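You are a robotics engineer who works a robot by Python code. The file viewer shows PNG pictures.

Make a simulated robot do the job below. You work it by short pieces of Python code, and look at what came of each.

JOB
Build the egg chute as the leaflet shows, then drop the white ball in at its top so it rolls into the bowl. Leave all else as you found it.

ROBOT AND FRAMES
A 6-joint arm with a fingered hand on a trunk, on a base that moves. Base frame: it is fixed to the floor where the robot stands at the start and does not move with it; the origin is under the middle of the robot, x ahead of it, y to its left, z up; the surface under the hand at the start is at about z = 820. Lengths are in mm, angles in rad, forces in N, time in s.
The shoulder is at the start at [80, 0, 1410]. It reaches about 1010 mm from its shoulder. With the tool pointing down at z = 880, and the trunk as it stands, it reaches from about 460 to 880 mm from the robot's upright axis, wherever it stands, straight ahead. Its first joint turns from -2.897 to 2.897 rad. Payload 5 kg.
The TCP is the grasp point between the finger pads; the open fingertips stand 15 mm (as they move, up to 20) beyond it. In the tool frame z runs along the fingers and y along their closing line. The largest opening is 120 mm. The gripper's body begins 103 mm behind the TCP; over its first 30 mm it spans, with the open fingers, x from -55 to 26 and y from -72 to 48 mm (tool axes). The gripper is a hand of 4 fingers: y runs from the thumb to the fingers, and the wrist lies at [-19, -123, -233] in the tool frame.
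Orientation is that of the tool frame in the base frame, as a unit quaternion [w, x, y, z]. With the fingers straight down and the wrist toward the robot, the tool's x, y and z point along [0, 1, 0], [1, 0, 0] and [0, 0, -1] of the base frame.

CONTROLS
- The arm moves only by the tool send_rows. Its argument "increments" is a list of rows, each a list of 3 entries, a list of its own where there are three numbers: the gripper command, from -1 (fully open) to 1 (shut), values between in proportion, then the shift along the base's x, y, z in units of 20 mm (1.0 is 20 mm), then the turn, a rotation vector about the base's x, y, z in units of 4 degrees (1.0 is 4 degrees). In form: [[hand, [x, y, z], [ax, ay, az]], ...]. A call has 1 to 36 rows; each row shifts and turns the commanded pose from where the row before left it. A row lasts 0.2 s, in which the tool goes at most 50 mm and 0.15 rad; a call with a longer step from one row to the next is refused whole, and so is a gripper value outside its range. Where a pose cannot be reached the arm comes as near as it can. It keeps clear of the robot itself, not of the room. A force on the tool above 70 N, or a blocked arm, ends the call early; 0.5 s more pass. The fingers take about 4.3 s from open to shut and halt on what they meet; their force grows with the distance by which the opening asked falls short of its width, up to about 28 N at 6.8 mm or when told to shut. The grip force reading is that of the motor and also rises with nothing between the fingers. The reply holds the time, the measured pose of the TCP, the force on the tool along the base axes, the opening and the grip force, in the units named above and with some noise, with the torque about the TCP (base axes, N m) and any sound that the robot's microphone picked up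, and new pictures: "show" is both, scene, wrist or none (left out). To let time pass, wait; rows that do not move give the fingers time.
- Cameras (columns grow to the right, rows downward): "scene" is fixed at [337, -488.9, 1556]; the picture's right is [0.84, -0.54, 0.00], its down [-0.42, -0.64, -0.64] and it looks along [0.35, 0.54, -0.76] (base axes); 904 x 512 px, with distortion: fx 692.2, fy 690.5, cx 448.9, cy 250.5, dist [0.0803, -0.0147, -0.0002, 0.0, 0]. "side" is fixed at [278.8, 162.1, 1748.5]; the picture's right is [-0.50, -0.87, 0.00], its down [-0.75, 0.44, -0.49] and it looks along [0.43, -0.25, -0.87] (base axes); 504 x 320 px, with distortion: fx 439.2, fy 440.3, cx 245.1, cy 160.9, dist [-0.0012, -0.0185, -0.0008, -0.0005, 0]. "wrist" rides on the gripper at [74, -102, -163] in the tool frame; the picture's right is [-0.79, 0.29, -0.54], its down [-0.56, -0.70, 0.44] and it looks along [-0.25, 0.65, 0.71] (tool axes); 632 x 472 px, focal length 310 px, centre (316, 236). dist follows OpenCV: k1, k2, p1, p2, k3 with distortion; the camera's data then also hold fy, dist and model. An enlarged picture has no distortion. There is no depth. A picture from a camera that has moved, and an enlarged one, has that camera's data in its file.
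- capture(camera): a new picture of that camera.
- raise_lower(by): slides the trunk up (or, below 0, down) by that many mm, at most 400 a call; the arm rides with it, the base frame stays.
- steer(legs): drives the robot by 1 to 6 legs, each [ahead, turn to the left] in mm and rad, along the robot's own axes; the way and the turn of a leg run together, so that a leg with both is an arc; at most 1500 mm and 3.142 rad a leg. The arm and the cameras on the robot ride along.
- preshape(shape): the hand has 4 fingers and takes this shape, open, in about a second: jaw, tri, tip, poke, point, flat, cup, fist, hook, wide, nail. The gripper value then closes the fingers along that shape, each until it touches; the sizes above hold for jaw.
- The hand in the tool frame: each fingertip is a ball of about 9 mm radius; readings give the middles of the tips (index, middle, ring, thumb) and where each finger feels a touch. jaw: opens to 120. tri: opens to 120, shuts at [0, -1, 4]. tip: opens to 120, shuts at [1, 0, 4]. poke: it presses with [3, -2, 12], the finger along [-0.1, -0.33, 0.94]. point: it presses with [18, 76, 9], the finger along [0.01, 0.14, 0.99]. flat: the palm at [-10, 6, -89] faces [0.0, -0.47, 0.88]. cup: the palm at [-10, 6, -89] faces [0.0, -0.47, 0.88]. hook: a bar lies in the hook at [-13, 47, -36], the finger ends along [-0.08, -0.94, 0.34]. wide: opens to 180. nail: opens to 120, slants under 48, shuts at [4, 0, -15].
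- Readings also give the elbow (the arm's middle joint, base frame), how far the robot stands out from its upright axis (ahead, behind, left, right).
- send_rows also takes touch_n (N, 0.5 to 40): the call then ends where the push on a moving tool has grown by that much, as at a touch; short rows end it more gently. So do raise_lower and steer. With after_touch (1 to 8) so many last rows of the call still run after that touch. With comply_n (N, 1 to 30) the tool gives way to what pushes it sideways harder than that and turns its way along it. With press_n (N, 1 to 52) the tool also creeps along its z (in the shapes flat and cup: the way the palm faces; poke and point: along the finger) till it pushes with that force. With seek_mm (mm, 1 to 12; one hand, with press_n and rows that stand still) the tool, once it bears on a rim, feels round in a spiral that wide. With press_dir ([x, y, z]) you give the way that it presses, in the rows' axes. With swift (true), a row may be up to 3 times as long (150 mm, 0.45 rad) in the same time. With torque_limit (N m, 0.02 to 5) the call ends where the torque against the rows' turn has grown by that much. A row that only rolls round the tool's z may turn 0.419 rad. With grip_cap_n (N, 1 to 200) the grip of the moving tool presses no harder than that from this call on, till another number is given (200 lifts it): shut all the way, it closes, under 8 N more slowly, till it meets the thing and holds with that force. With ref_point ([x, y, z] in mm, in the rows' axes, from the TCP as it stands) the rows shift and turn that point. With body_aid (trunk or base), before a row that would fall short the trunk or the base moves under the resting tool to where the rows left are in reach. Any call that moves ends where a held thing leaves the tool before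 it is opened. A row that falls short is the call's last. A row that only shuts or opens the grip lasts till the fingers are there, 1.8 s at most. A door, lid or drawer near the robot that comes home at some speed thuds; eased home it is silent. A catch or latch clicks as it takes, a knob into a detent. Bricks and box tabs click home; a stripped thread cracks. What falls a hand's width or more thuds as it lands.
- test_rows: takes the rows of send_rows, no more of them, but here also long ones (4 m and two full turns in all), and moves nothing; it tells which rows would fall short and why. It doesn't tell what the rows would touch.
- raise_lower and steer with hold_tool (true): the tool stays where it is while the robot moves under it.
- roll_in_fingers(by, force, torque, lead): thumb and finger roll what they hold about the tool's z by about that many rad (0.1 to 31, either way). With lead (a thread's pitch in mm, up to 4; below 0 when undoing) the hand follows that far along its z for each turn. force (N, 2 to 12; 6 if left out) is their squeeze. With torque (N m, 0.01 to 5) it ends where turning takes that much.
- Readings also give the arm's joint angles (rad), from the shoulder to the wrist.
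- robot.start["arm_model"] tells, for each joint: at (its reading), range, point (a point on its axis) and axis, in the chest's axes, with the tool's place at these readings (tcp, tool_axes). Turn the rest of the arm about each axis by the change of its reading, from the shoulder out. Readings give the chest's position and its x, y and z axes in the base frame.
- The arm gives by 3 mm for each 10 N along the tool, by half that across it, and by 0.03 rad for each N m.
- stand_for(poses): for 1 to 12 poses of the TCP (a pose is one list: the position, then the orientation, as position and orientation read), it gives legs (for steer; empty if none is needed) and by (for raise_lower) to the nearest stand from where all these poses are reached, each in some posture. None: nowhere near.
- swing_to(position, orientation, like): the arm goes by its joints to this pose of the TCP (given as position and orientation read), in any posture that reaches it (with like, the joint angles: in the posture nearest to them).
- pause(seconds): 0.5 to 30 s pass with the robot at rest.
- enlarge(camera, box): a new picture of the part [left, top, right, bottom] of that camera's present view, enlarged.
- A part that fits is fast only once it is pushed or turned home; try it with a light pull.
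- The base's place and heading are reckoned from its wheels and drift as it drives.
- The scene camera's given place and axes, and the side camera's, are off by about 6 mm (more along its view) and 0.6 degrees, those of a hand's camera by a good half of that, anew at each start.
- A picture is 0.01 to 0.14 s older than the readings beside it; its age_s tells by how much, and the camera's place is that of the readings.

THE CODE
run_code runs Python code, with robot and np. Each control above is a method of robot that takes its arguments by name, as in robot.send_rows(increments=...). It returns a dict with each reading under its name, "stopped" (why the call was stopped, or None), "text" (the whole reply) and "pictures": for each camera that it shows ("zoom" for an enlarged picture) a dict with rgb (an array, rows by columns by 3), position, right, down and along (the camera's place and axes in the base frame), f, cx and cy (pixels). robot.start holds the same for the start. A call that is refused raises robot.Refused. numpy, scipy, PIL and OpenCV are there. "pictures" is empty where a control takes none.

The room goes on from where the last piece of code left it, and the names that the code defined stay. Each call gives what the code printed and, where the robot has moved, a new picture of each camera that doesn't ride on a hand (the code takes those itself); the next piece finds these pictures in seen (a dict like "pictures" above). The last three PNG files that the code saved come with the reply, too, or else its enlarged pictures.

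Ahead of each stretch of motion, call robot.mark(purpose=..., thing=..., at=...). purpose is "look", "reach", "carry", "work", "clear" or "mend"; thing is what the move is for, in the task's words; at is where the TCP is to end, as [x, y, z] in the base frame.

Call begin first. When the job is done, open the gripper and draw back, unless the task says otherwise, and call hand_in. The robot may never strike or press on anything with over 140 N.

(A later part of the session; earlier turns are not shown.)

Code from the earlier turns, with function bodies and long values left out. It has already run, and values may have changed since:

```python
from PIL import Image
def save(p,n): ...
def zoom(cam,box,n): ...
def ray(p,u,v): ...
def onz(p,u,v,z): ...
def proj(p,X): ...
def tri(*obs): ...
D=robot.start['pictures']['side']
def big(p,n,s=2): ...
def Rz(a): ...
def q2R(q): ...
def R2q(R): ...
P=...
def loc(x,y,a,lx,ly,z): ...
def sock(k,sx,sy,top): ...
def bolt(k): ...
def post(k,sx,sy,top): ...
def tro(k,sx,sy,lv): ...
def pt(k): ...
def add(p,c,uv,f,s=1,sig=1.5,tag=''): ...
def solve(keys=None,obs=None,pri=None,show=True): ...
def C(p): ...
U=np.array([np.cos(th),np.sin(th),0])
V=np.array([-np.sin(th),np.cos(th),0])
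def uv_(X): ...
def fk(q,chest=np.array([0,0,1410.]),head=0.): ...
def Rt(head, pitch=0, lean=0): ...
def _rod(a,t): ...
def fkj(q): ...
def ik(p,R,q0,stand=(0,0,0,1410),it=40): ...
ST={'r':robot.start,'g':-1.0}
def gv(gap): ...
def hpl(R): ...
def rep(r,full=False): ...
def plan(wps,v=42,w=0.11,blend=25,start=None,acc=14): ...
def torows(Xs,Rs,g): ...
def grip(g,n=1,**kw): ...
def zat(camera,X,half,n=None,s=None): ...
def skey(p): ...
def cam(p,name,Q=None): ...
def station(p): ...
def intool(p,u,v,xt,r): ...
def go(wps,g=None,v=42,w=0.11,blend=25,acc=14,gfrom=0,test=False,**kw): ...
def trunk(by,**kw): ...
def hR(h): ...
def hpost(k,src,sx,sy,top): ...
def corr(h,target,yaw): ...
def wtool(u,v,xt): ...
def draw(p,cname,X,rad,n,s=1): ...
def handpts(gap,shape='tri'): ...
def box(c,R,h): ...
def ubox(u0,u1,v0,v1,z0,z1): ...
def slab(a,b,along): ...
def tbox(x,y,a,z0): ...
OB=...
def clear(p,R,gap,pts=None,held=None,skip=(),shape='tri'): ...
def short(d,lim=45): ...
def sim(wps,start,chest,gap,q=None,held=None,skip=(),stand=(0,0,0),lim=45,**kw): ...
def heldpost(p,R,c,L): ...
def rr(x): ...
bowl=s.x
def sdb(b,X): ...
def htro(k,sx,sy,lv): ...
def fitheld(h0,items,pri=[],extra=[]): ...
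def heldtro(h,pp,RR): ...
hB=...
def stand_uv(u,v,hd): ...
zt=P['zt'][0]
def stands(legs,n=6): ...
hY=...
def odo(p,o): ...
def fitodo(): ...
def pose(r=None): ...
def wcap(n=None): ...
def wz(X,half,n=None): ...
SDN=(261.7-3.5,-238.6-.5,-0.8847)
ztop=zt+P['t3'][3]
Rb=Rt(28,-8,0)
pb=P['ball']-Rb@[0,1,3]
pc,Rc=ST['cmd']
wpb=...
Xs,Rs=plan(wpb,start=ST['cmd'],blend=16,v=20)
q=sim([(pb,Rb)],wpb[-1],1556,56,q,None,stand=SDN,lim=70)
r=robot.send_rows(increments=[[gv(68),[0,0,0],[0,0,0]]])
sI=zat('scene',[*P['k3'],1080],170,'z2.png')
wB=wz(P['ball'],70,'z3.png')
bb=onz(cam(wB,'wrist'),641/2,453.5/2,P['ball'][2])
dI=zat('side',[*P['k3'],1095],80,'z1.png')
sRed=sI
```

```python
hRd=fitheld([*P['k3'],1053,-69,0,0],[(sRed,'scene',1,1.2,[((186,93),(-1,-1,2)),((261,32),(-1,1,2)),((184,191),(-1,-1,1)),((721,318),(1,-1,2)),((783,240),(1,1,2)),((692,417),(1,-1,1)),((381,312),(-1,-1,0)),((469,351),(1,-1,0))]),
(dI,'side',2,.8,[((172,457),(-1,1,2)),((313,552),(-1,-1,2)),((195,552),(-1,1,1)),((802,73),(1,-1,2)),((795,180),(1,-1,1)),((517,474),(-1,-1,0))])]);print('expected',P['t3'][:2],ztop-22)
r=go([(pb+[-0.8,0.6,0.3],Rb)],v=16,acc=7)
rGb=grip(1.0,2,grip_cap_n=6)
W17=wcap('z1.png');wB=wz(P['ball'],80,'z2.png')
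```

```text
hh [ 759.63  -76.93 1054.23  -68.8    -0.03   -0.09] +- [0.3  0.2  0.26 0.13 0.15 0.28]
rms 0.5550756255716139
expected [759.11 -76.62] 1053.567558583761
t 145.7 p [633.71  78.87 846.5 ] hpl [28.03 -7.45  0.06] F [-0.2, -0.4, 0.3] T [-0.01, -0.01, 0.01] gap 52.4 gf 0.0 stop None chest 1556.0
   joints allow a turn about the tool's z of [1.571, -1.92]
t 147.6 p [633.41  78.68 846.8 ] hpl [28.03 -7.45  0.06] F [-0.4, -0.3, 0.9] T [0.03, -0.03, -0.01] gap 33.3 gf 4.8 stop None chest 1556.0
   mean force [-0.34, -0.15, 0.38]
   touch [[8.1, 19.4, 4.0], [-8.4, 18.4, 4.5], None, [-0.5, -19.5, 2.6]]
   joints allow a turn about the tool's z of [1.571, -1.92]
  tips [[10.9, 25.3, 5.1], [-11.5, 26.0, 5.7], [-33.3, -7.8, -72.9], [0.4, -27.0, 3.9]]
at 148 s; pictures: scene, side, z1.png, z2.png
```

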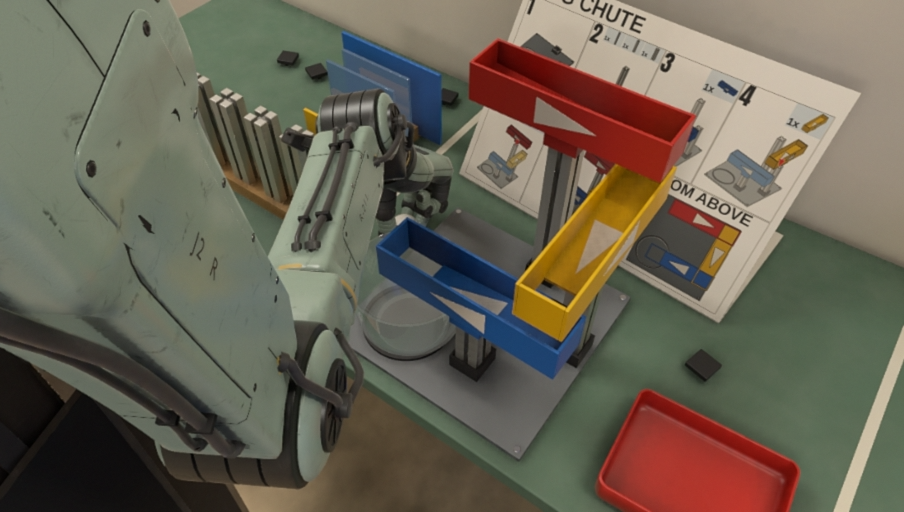

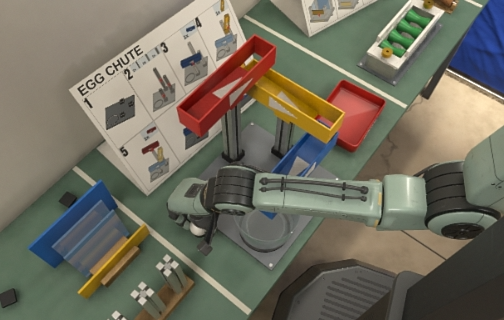

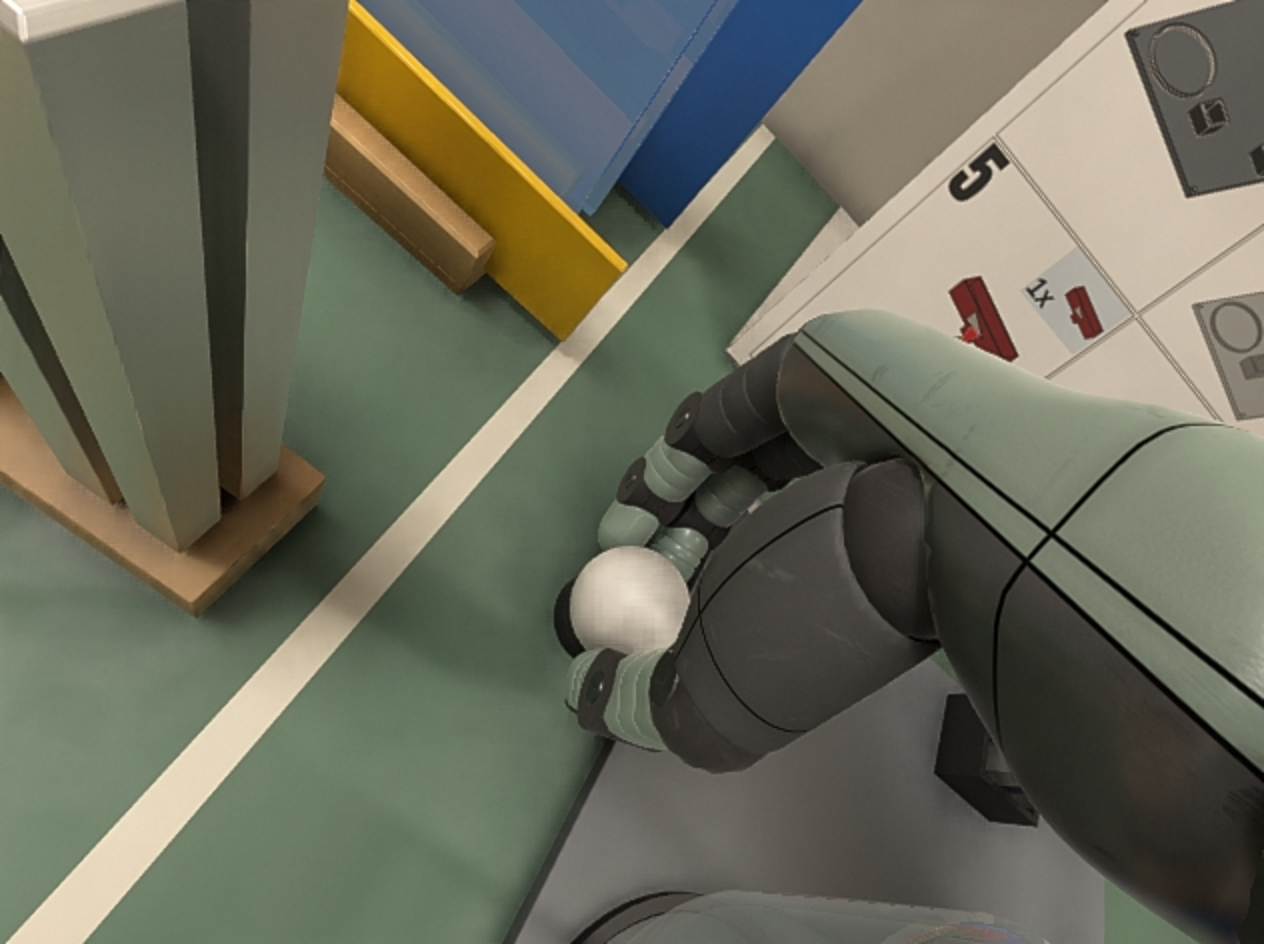

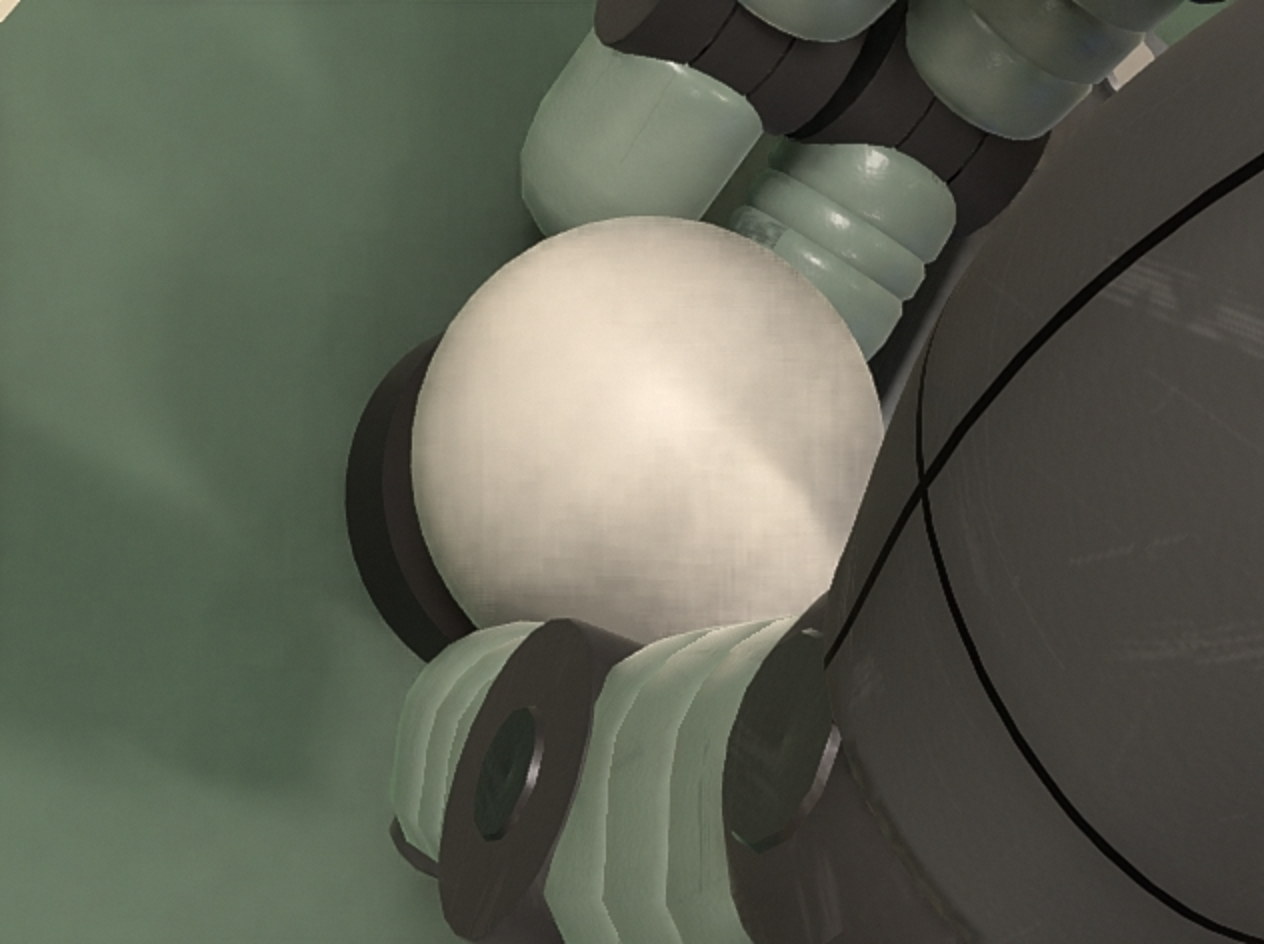

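```python
Rd=Rt(21.2,0,0);drop=hRd[:3]+hR(hRd)@[-82,0,69.2+16.5];pd=drop-Rd@[0,0.5,3];print(drop,pd)
pc,Rc=ST['cmd'];hb=np.array([[0,.5,3,20.]])
wpd=[(pc+[0,0,70],Rb),(pc+16*V+[0,0,215],Rb),(650*U-150*V+[0,0,1168],Rt(23,-1,0)),(pd+[0,0,28],Rd),(pd,Rd)]
q=sim(wpd,ST['cmd'],1556,34,None,hb,skip=('table','plate'),stand=SDN,blend=10,lim=70)
Xs,Rs=plan(wpd,start=ST['cmd'],blend=10,v=20)
print([clear(x,R,34,None,hb)['R'] for x,R in zip(Xs,Rs)])
```

```text
[ 729.84   -0.43 1139.84] [ 729.38   -0.61 1142.84]
err 0.2 margin 0.18 {'rack': (31, 34, 0.0), 'bowl': (32, 3, 0.0), 'B': (32, 31, 0.0), 'R': (-3, 36, 1.0), 'ypanel': (48, 6, 0.0)} q [-1.53  0.21  0.    2.13 -0.17 -1.72  0.2 ]
[(65, 33), (63, 31), (59, 31), (50, 22), (39, 22), (31, 19), (28, 16), (28, 16), (30, 16), (32, 16), (36, 16), (45, 12), (48, 13), (46, 13), (47, 13), (54, 13), (66, 8), (67, 8), (57, 36), (43, 36), (31, 36), (25, 36), (25, 36), (22, 36), (7, 36), (-3, 36)]
at 148 s; pictures: none, as the robot has not moved
```

```python
robot.mark(purpose='carry',thing='white ball',at=[float(x) for x in pd])
go(wpd,blend=10,v=34,acc=6)
pp,RR=pose();print('ball in trough frame',hR(hRd).T@(pp+RR@[0,.5,3]-hRd[:3]))
sI=zat('scene',drop,110,'z1.png');wB=wz(drop,110,'z2.png');dI=zat('side',drop,60,'z3.png')
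```

```text
t 152.0 p [ 728.68   -2.58 1142.7 ] hpl [21.51  0.54  0.19] F [0.8, -0.9, -0.8] T [-0.03, -0.03, 0.0] gap 33.0 gf 5.8 stop None chest 1556.0
   touch [[7.5, 18.0, 3.8], [-8.6, 18.8, 3.9], None, [0.0, -18.9, 2.6]]
   joints allow a turn about the tool's z of [0.873, -1.396]
ball in trough frame [-80.41  -1.34  85.57]
at 152 s; pictures: scene, side, z1.png, z2.png, z3.png
```

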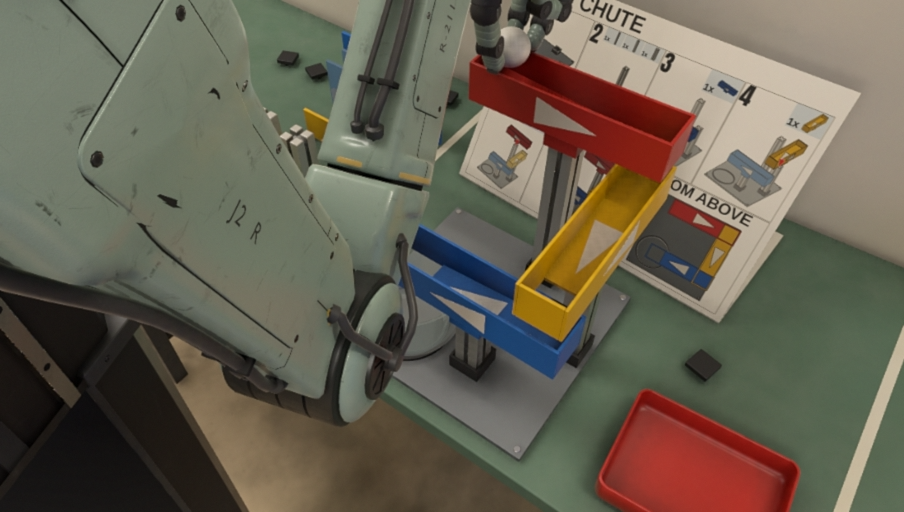

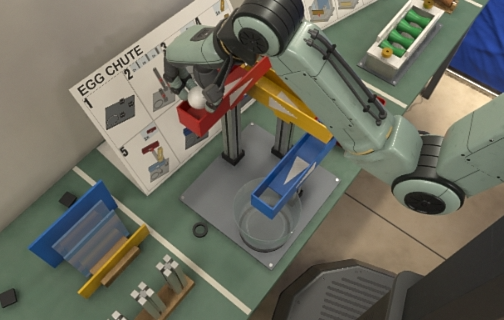

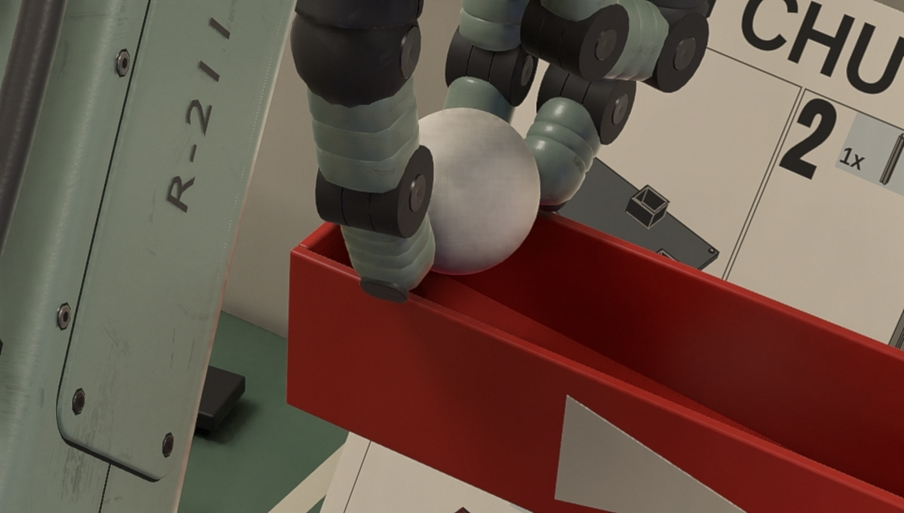

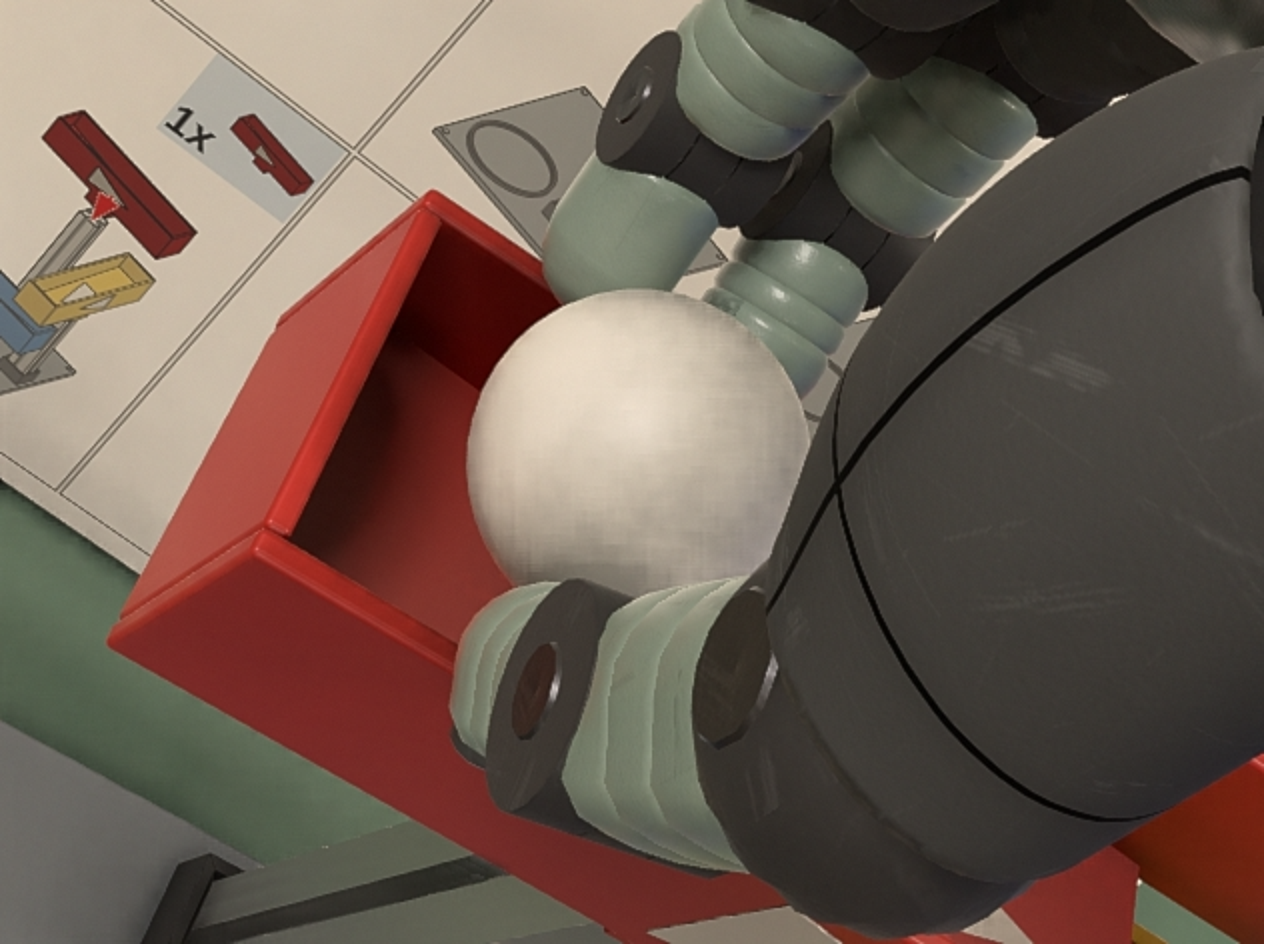

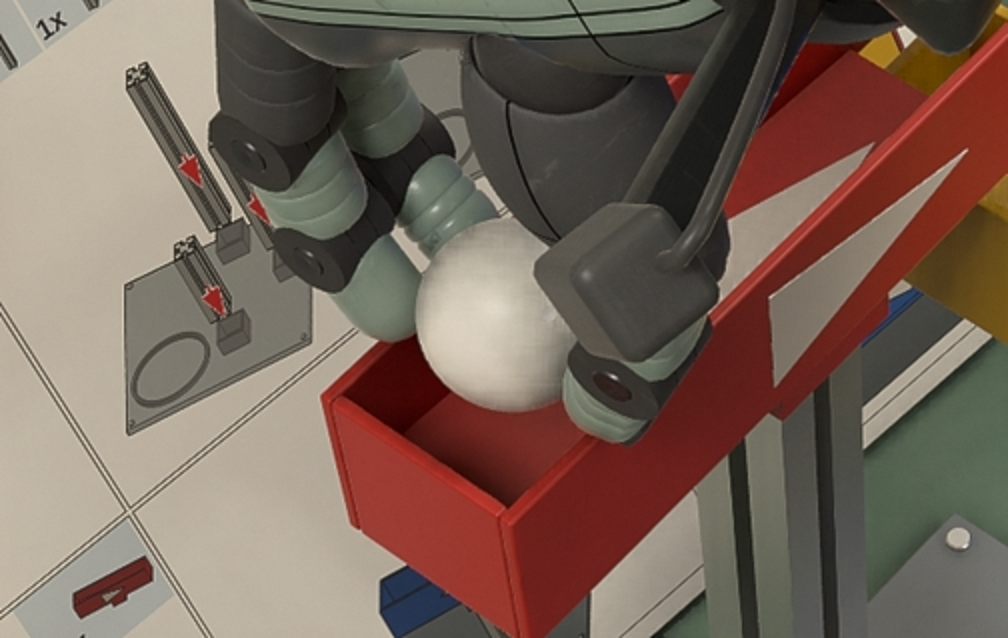

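```python
robot.mark(purpose='clear',thing='white ball',at=[float(x) for x in pd])
ST['g']=gv(58);r=robot.send_rows(increments=[[gv(58),[0,0,0],[0,0,0]]]);rep(r)
a=robot.capture(camera='side')['pictures']['side'];big(a,'z1.png')
r=robot.pause(seconds=2.5);rep(r)
dI=zat('side',[590,-90,900],100,'z2.png')
```

```text
t 153.6 p [ 728.58   -2.38 1143.2 ] hpl [21.51  0.54  0.19] F [0.1, -0.5, -0.2] T [0.0, 0.03, 0.03] gap 57.2 gf 0.0 stop None chest 1556.0
   mean force [0.16, -0.04, -0.02]
   joints allow a turn about the tool's z of [0.873, -1.396]
t 156.6 p [ 728.58   -2.38 1143.2 ] hpl [21.51  0.54  0.19] F [0.2, 0.2, -0.1] T [0.0, -0.02, -0.01] gap 57.2 gf 0.0 stop None chest 1556.0
   mean force [-0.02, 0.05, -0.16]
at 157 s; pictures: scene, side, z1.png, z2.png
```

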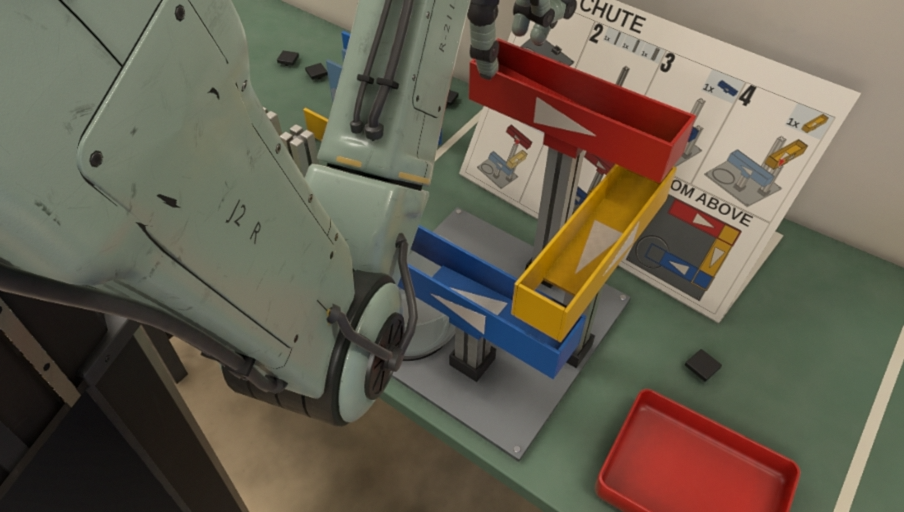

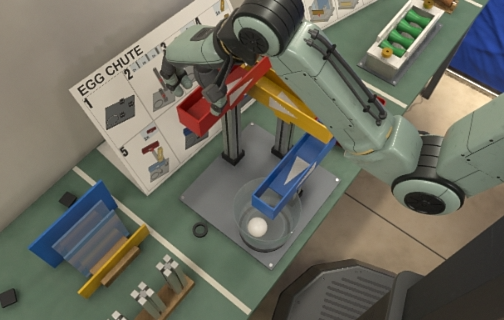

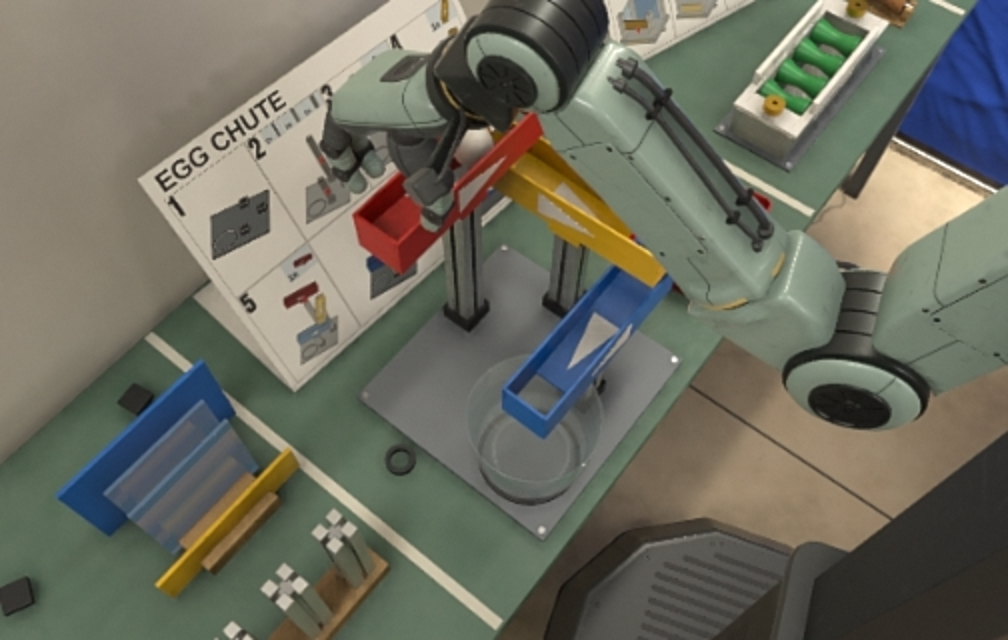

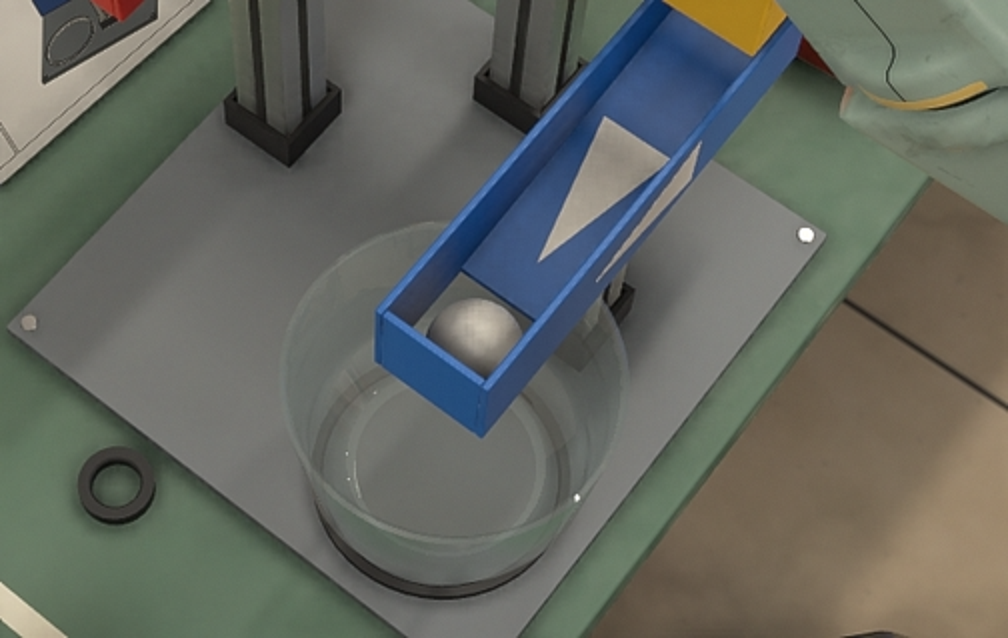

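```python
pc,Rc=ST['cmd'];pe=590*U-20*V+[0,0,1190]
wpe=[(pc+[0,0,40],Rc),(pe,Rt(30,14,0))]
q=sim(wpe,ST['cmd'],1556,100,None,None,stand=SDN,blend=10,lim=80)
robot.mark(purpose='clear',thing='egg chute',at=[float(x) for x in pe])
go(wpe,blend=10,v=30,acc=8,g=-1.0,gfrom=2,grip_cap_n=200)
dI=zat('side',[660,-90,960],150,'z1.png');sI=zat('scene',[670,-110,980],300,'z2.png')
a=robot.capture(camera='side')['pictures']['side']
Image.fromarray(np.hstack([D['rgb'],a['rgb']])).resize((1512,480),Image.BICUBIC).save('z3.png')
```

```text
err 0.2 margin 0.18 {'R': (25, 4, 0.0)} q [-2.19  0.25  0.    2.12 -0.58 -1.63  0.52]
14 would fall short: row 13, 14 (row 13: the arm would meet the robot's body; short by 9.0 mm and 0.017 rad; no clear posture reaches the last pose from here; it does with the base -100.0 mm ahead and 0.0 to the left; it does with the tool turned by [-0.14, 0.227, 0.0] rad about the base axes; with body_aid the robot looks for a place from which the rows are in reach)
fingertips at the last pose, as now bent (base frame): [[588.0, 222.0, 1195.0], [598.0, 202.0, 1195.0], [556.0, 153.0, 1252.0], [528.0, 175.0, 1178.0]]
Traceback (most recent call last):
  File "code75", line 5, in <module>
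    go(wpe,blend=10,v=30,acc=8,g=-1.0,gfrom=2,grip_cap_n=200)
    ~~^^^^^^^^^^^^^^^^^^^^^^^^^^^^^^^^^^^^^^^^^^^^^^^^^^^^^^^
  File "code21", line 11, in go
    raise Exception('not in reach')
Exception: not in reach
at 157 s; pictures: scene, side
```

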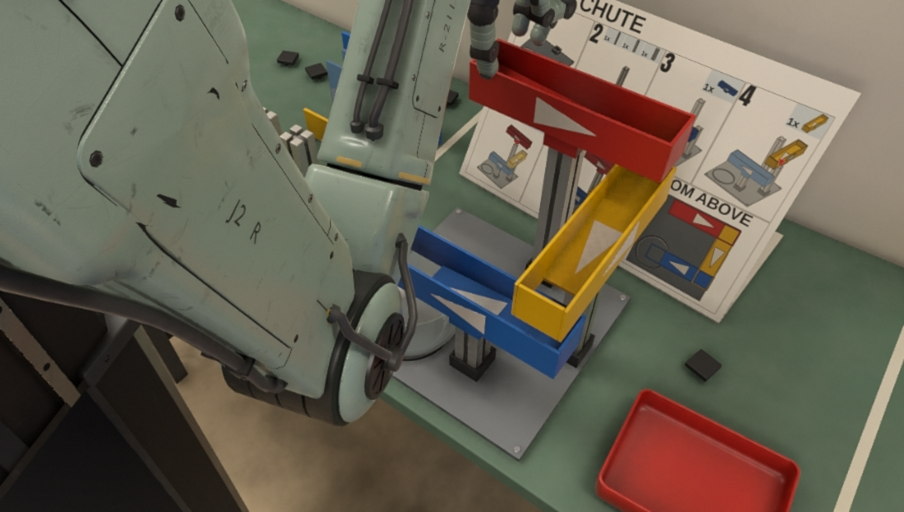

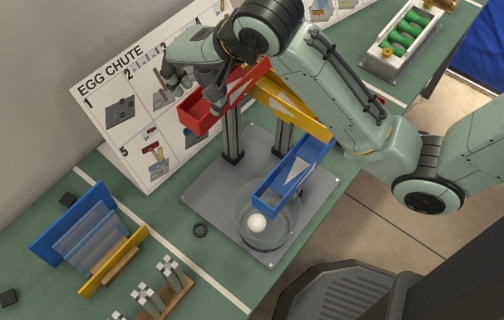

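```python
pe=680*U-70*V+[0,0,1230]
wpe=[(pc+[0,0,40],Rc),(pe,Rt(35,9,0))]
q=sim(wpe,ST['cmd'],1556,100,None,None,stand=SDN,blend=10,lim=80)
robot.mark(purpose='clear',thing='egg chute',at=[float(x) for x in pe])
go(wpe,blend=10,v=26,acc=8,g=-1.0,gfrom=2)
dI=zat('side',[660,-90,960],150,'z1.png');sI=zat('scene',[670,-110,980],300,'z2.png')
a=robot.capture(camera='side')['pictures']['side']
Image.fromarray(np.hstack([D['rgb'],a['rgb']])).resize((1512,480),Image.BICUBIC).save('z3.png')
```

```text
err 0.2 margin 0.18 {'R': (25, 4, 0.0)} q [-1.9   0.41  0.    2.06 -0.29 -1.7   0.25]
t 160.3 p [ 661.67  178.73 1229.1 ] hpl [34.94  9.29  0.21] F [-0.1, 1.0, 0.3] T [-0.02, 0.0, 0.03] gap 114.3 gf 0.1 stop None chest 1556.0
   joints allow a turn about the tool's z of [0.873, -1.571]
at 160 s; pictures: scene, side, z1.png, z2.png, z3.png
```

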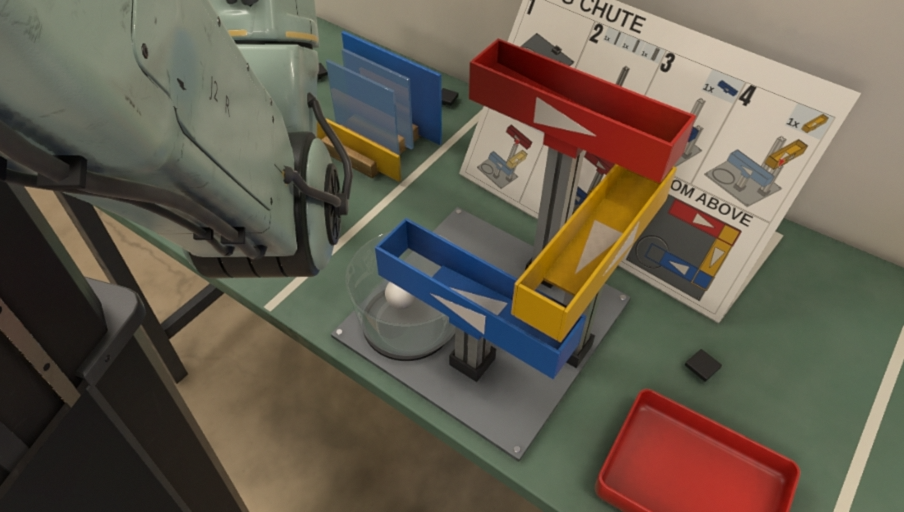

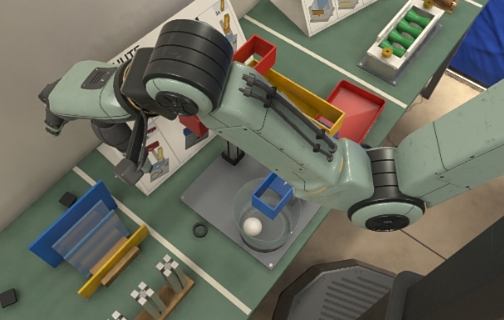

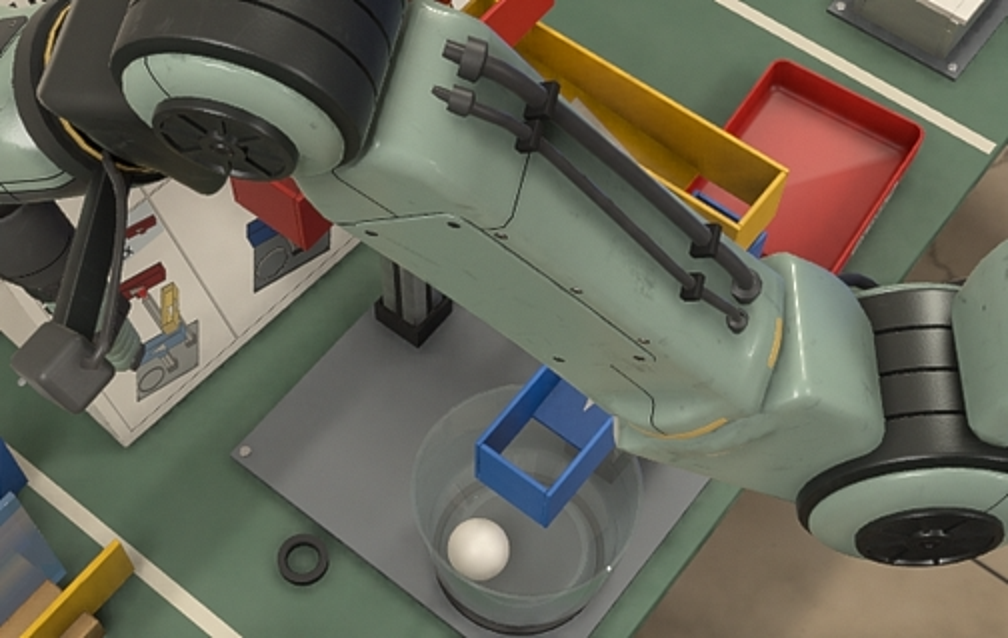

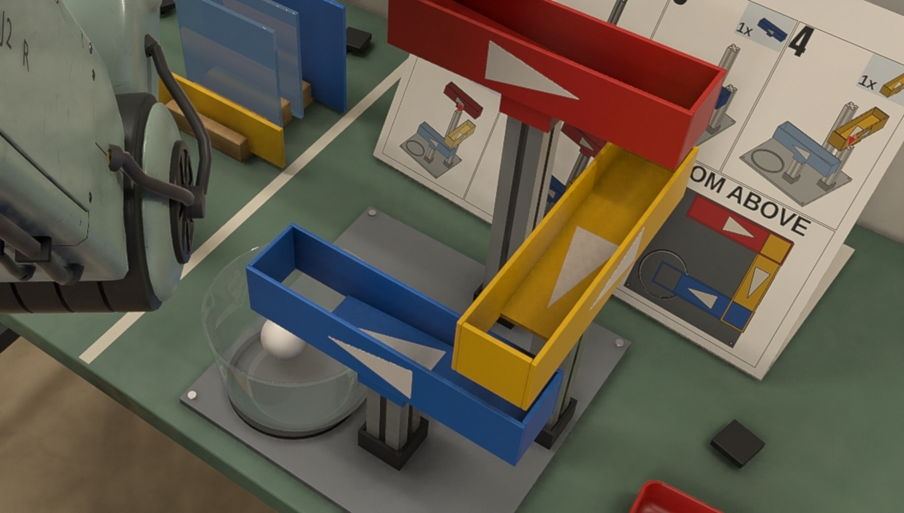

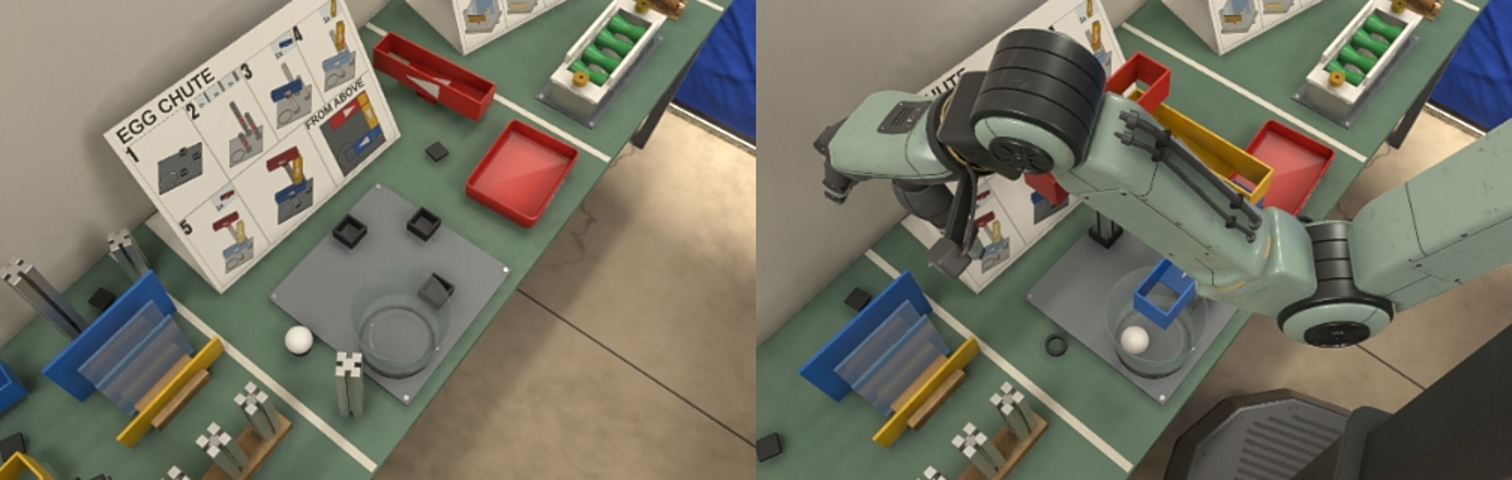

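```python
fitheld(hB,[(sI,'scene',1,1,[((247,268),(1,1,2)),((293,224),(1,-1,2)),((523,428),(-1,1,2)),((515,465),(-1,1,1)),((251,308),(1,1,1))]),(dI,'side',2,.8,[((475,443),(1,-1,2)),((550,495),(1,1,2)),((546,527),(1,1,1)),((475,475),(1,-1,1))])])
fitheld(hY,[(sI,'scene',1,1,[((456,323),(1,-1,2)),((537,362),(1,1,2)),((452,368),(1,-1,1)),((528,411),(1,1,1)),((697,150),(-1,1,2))]),(dI,'side',2,.8,[((789,170),(1,1,2)),((741,231),(1,-1,2))])])
b0=tri((C(sI),284,335),(C(dI),239,274))[0];print('ball',b0,'bowl',bowl)
r=robot.pause(seconds=2);rep(r)
d2_=zat('side',[660,-90,960],150,'z1.png')
```

```text
hh [ 600.86 -139.04  918.67  110.95   -0.39   -0.39] +- [0.72 0.79 1.01 0.28 0.48 0.67]
rms 0.6341538641617436
hh [ 709.76 -189.04  985.28 -158.63   -2.07    0.42] +- [0.6  1.05 0.77 0.22 0.8  0.32]
rms 1.0871604714109748
ball [572.25 -19.54 855.06] bowl [567.78 -51.47 926.84  70.46]
t 162.3 p [ 661.87  178.83 1229.  ] hpl [34.94  9.29  0.21] F [0.4, -0.1, -0.4] T [0.03, 0.04, 0.02] gap 114.3 gf 0.0 stop None chest 1556.0
   mean force [-0.04, -0.08, -0.03]
at 162 s; pictures: scene, side, z1.png
```

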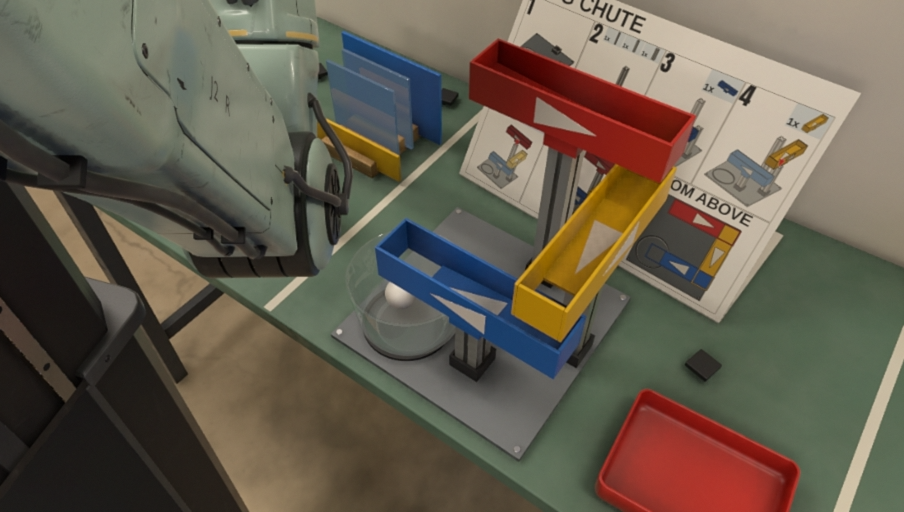

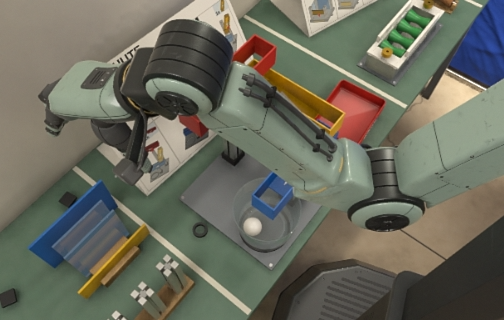

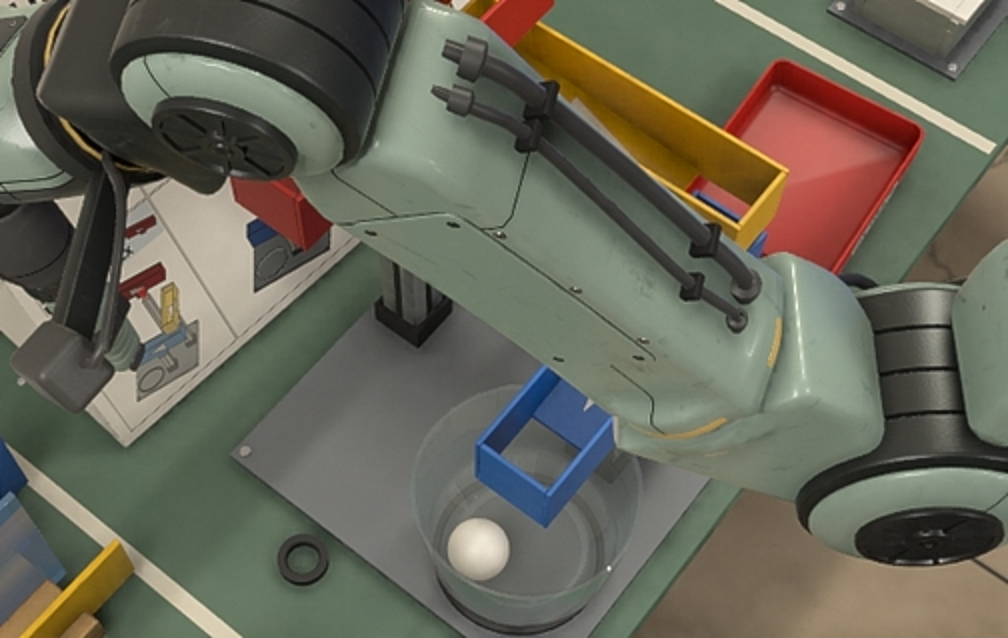

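Request:
hand_in()

```text
Handed in.
```

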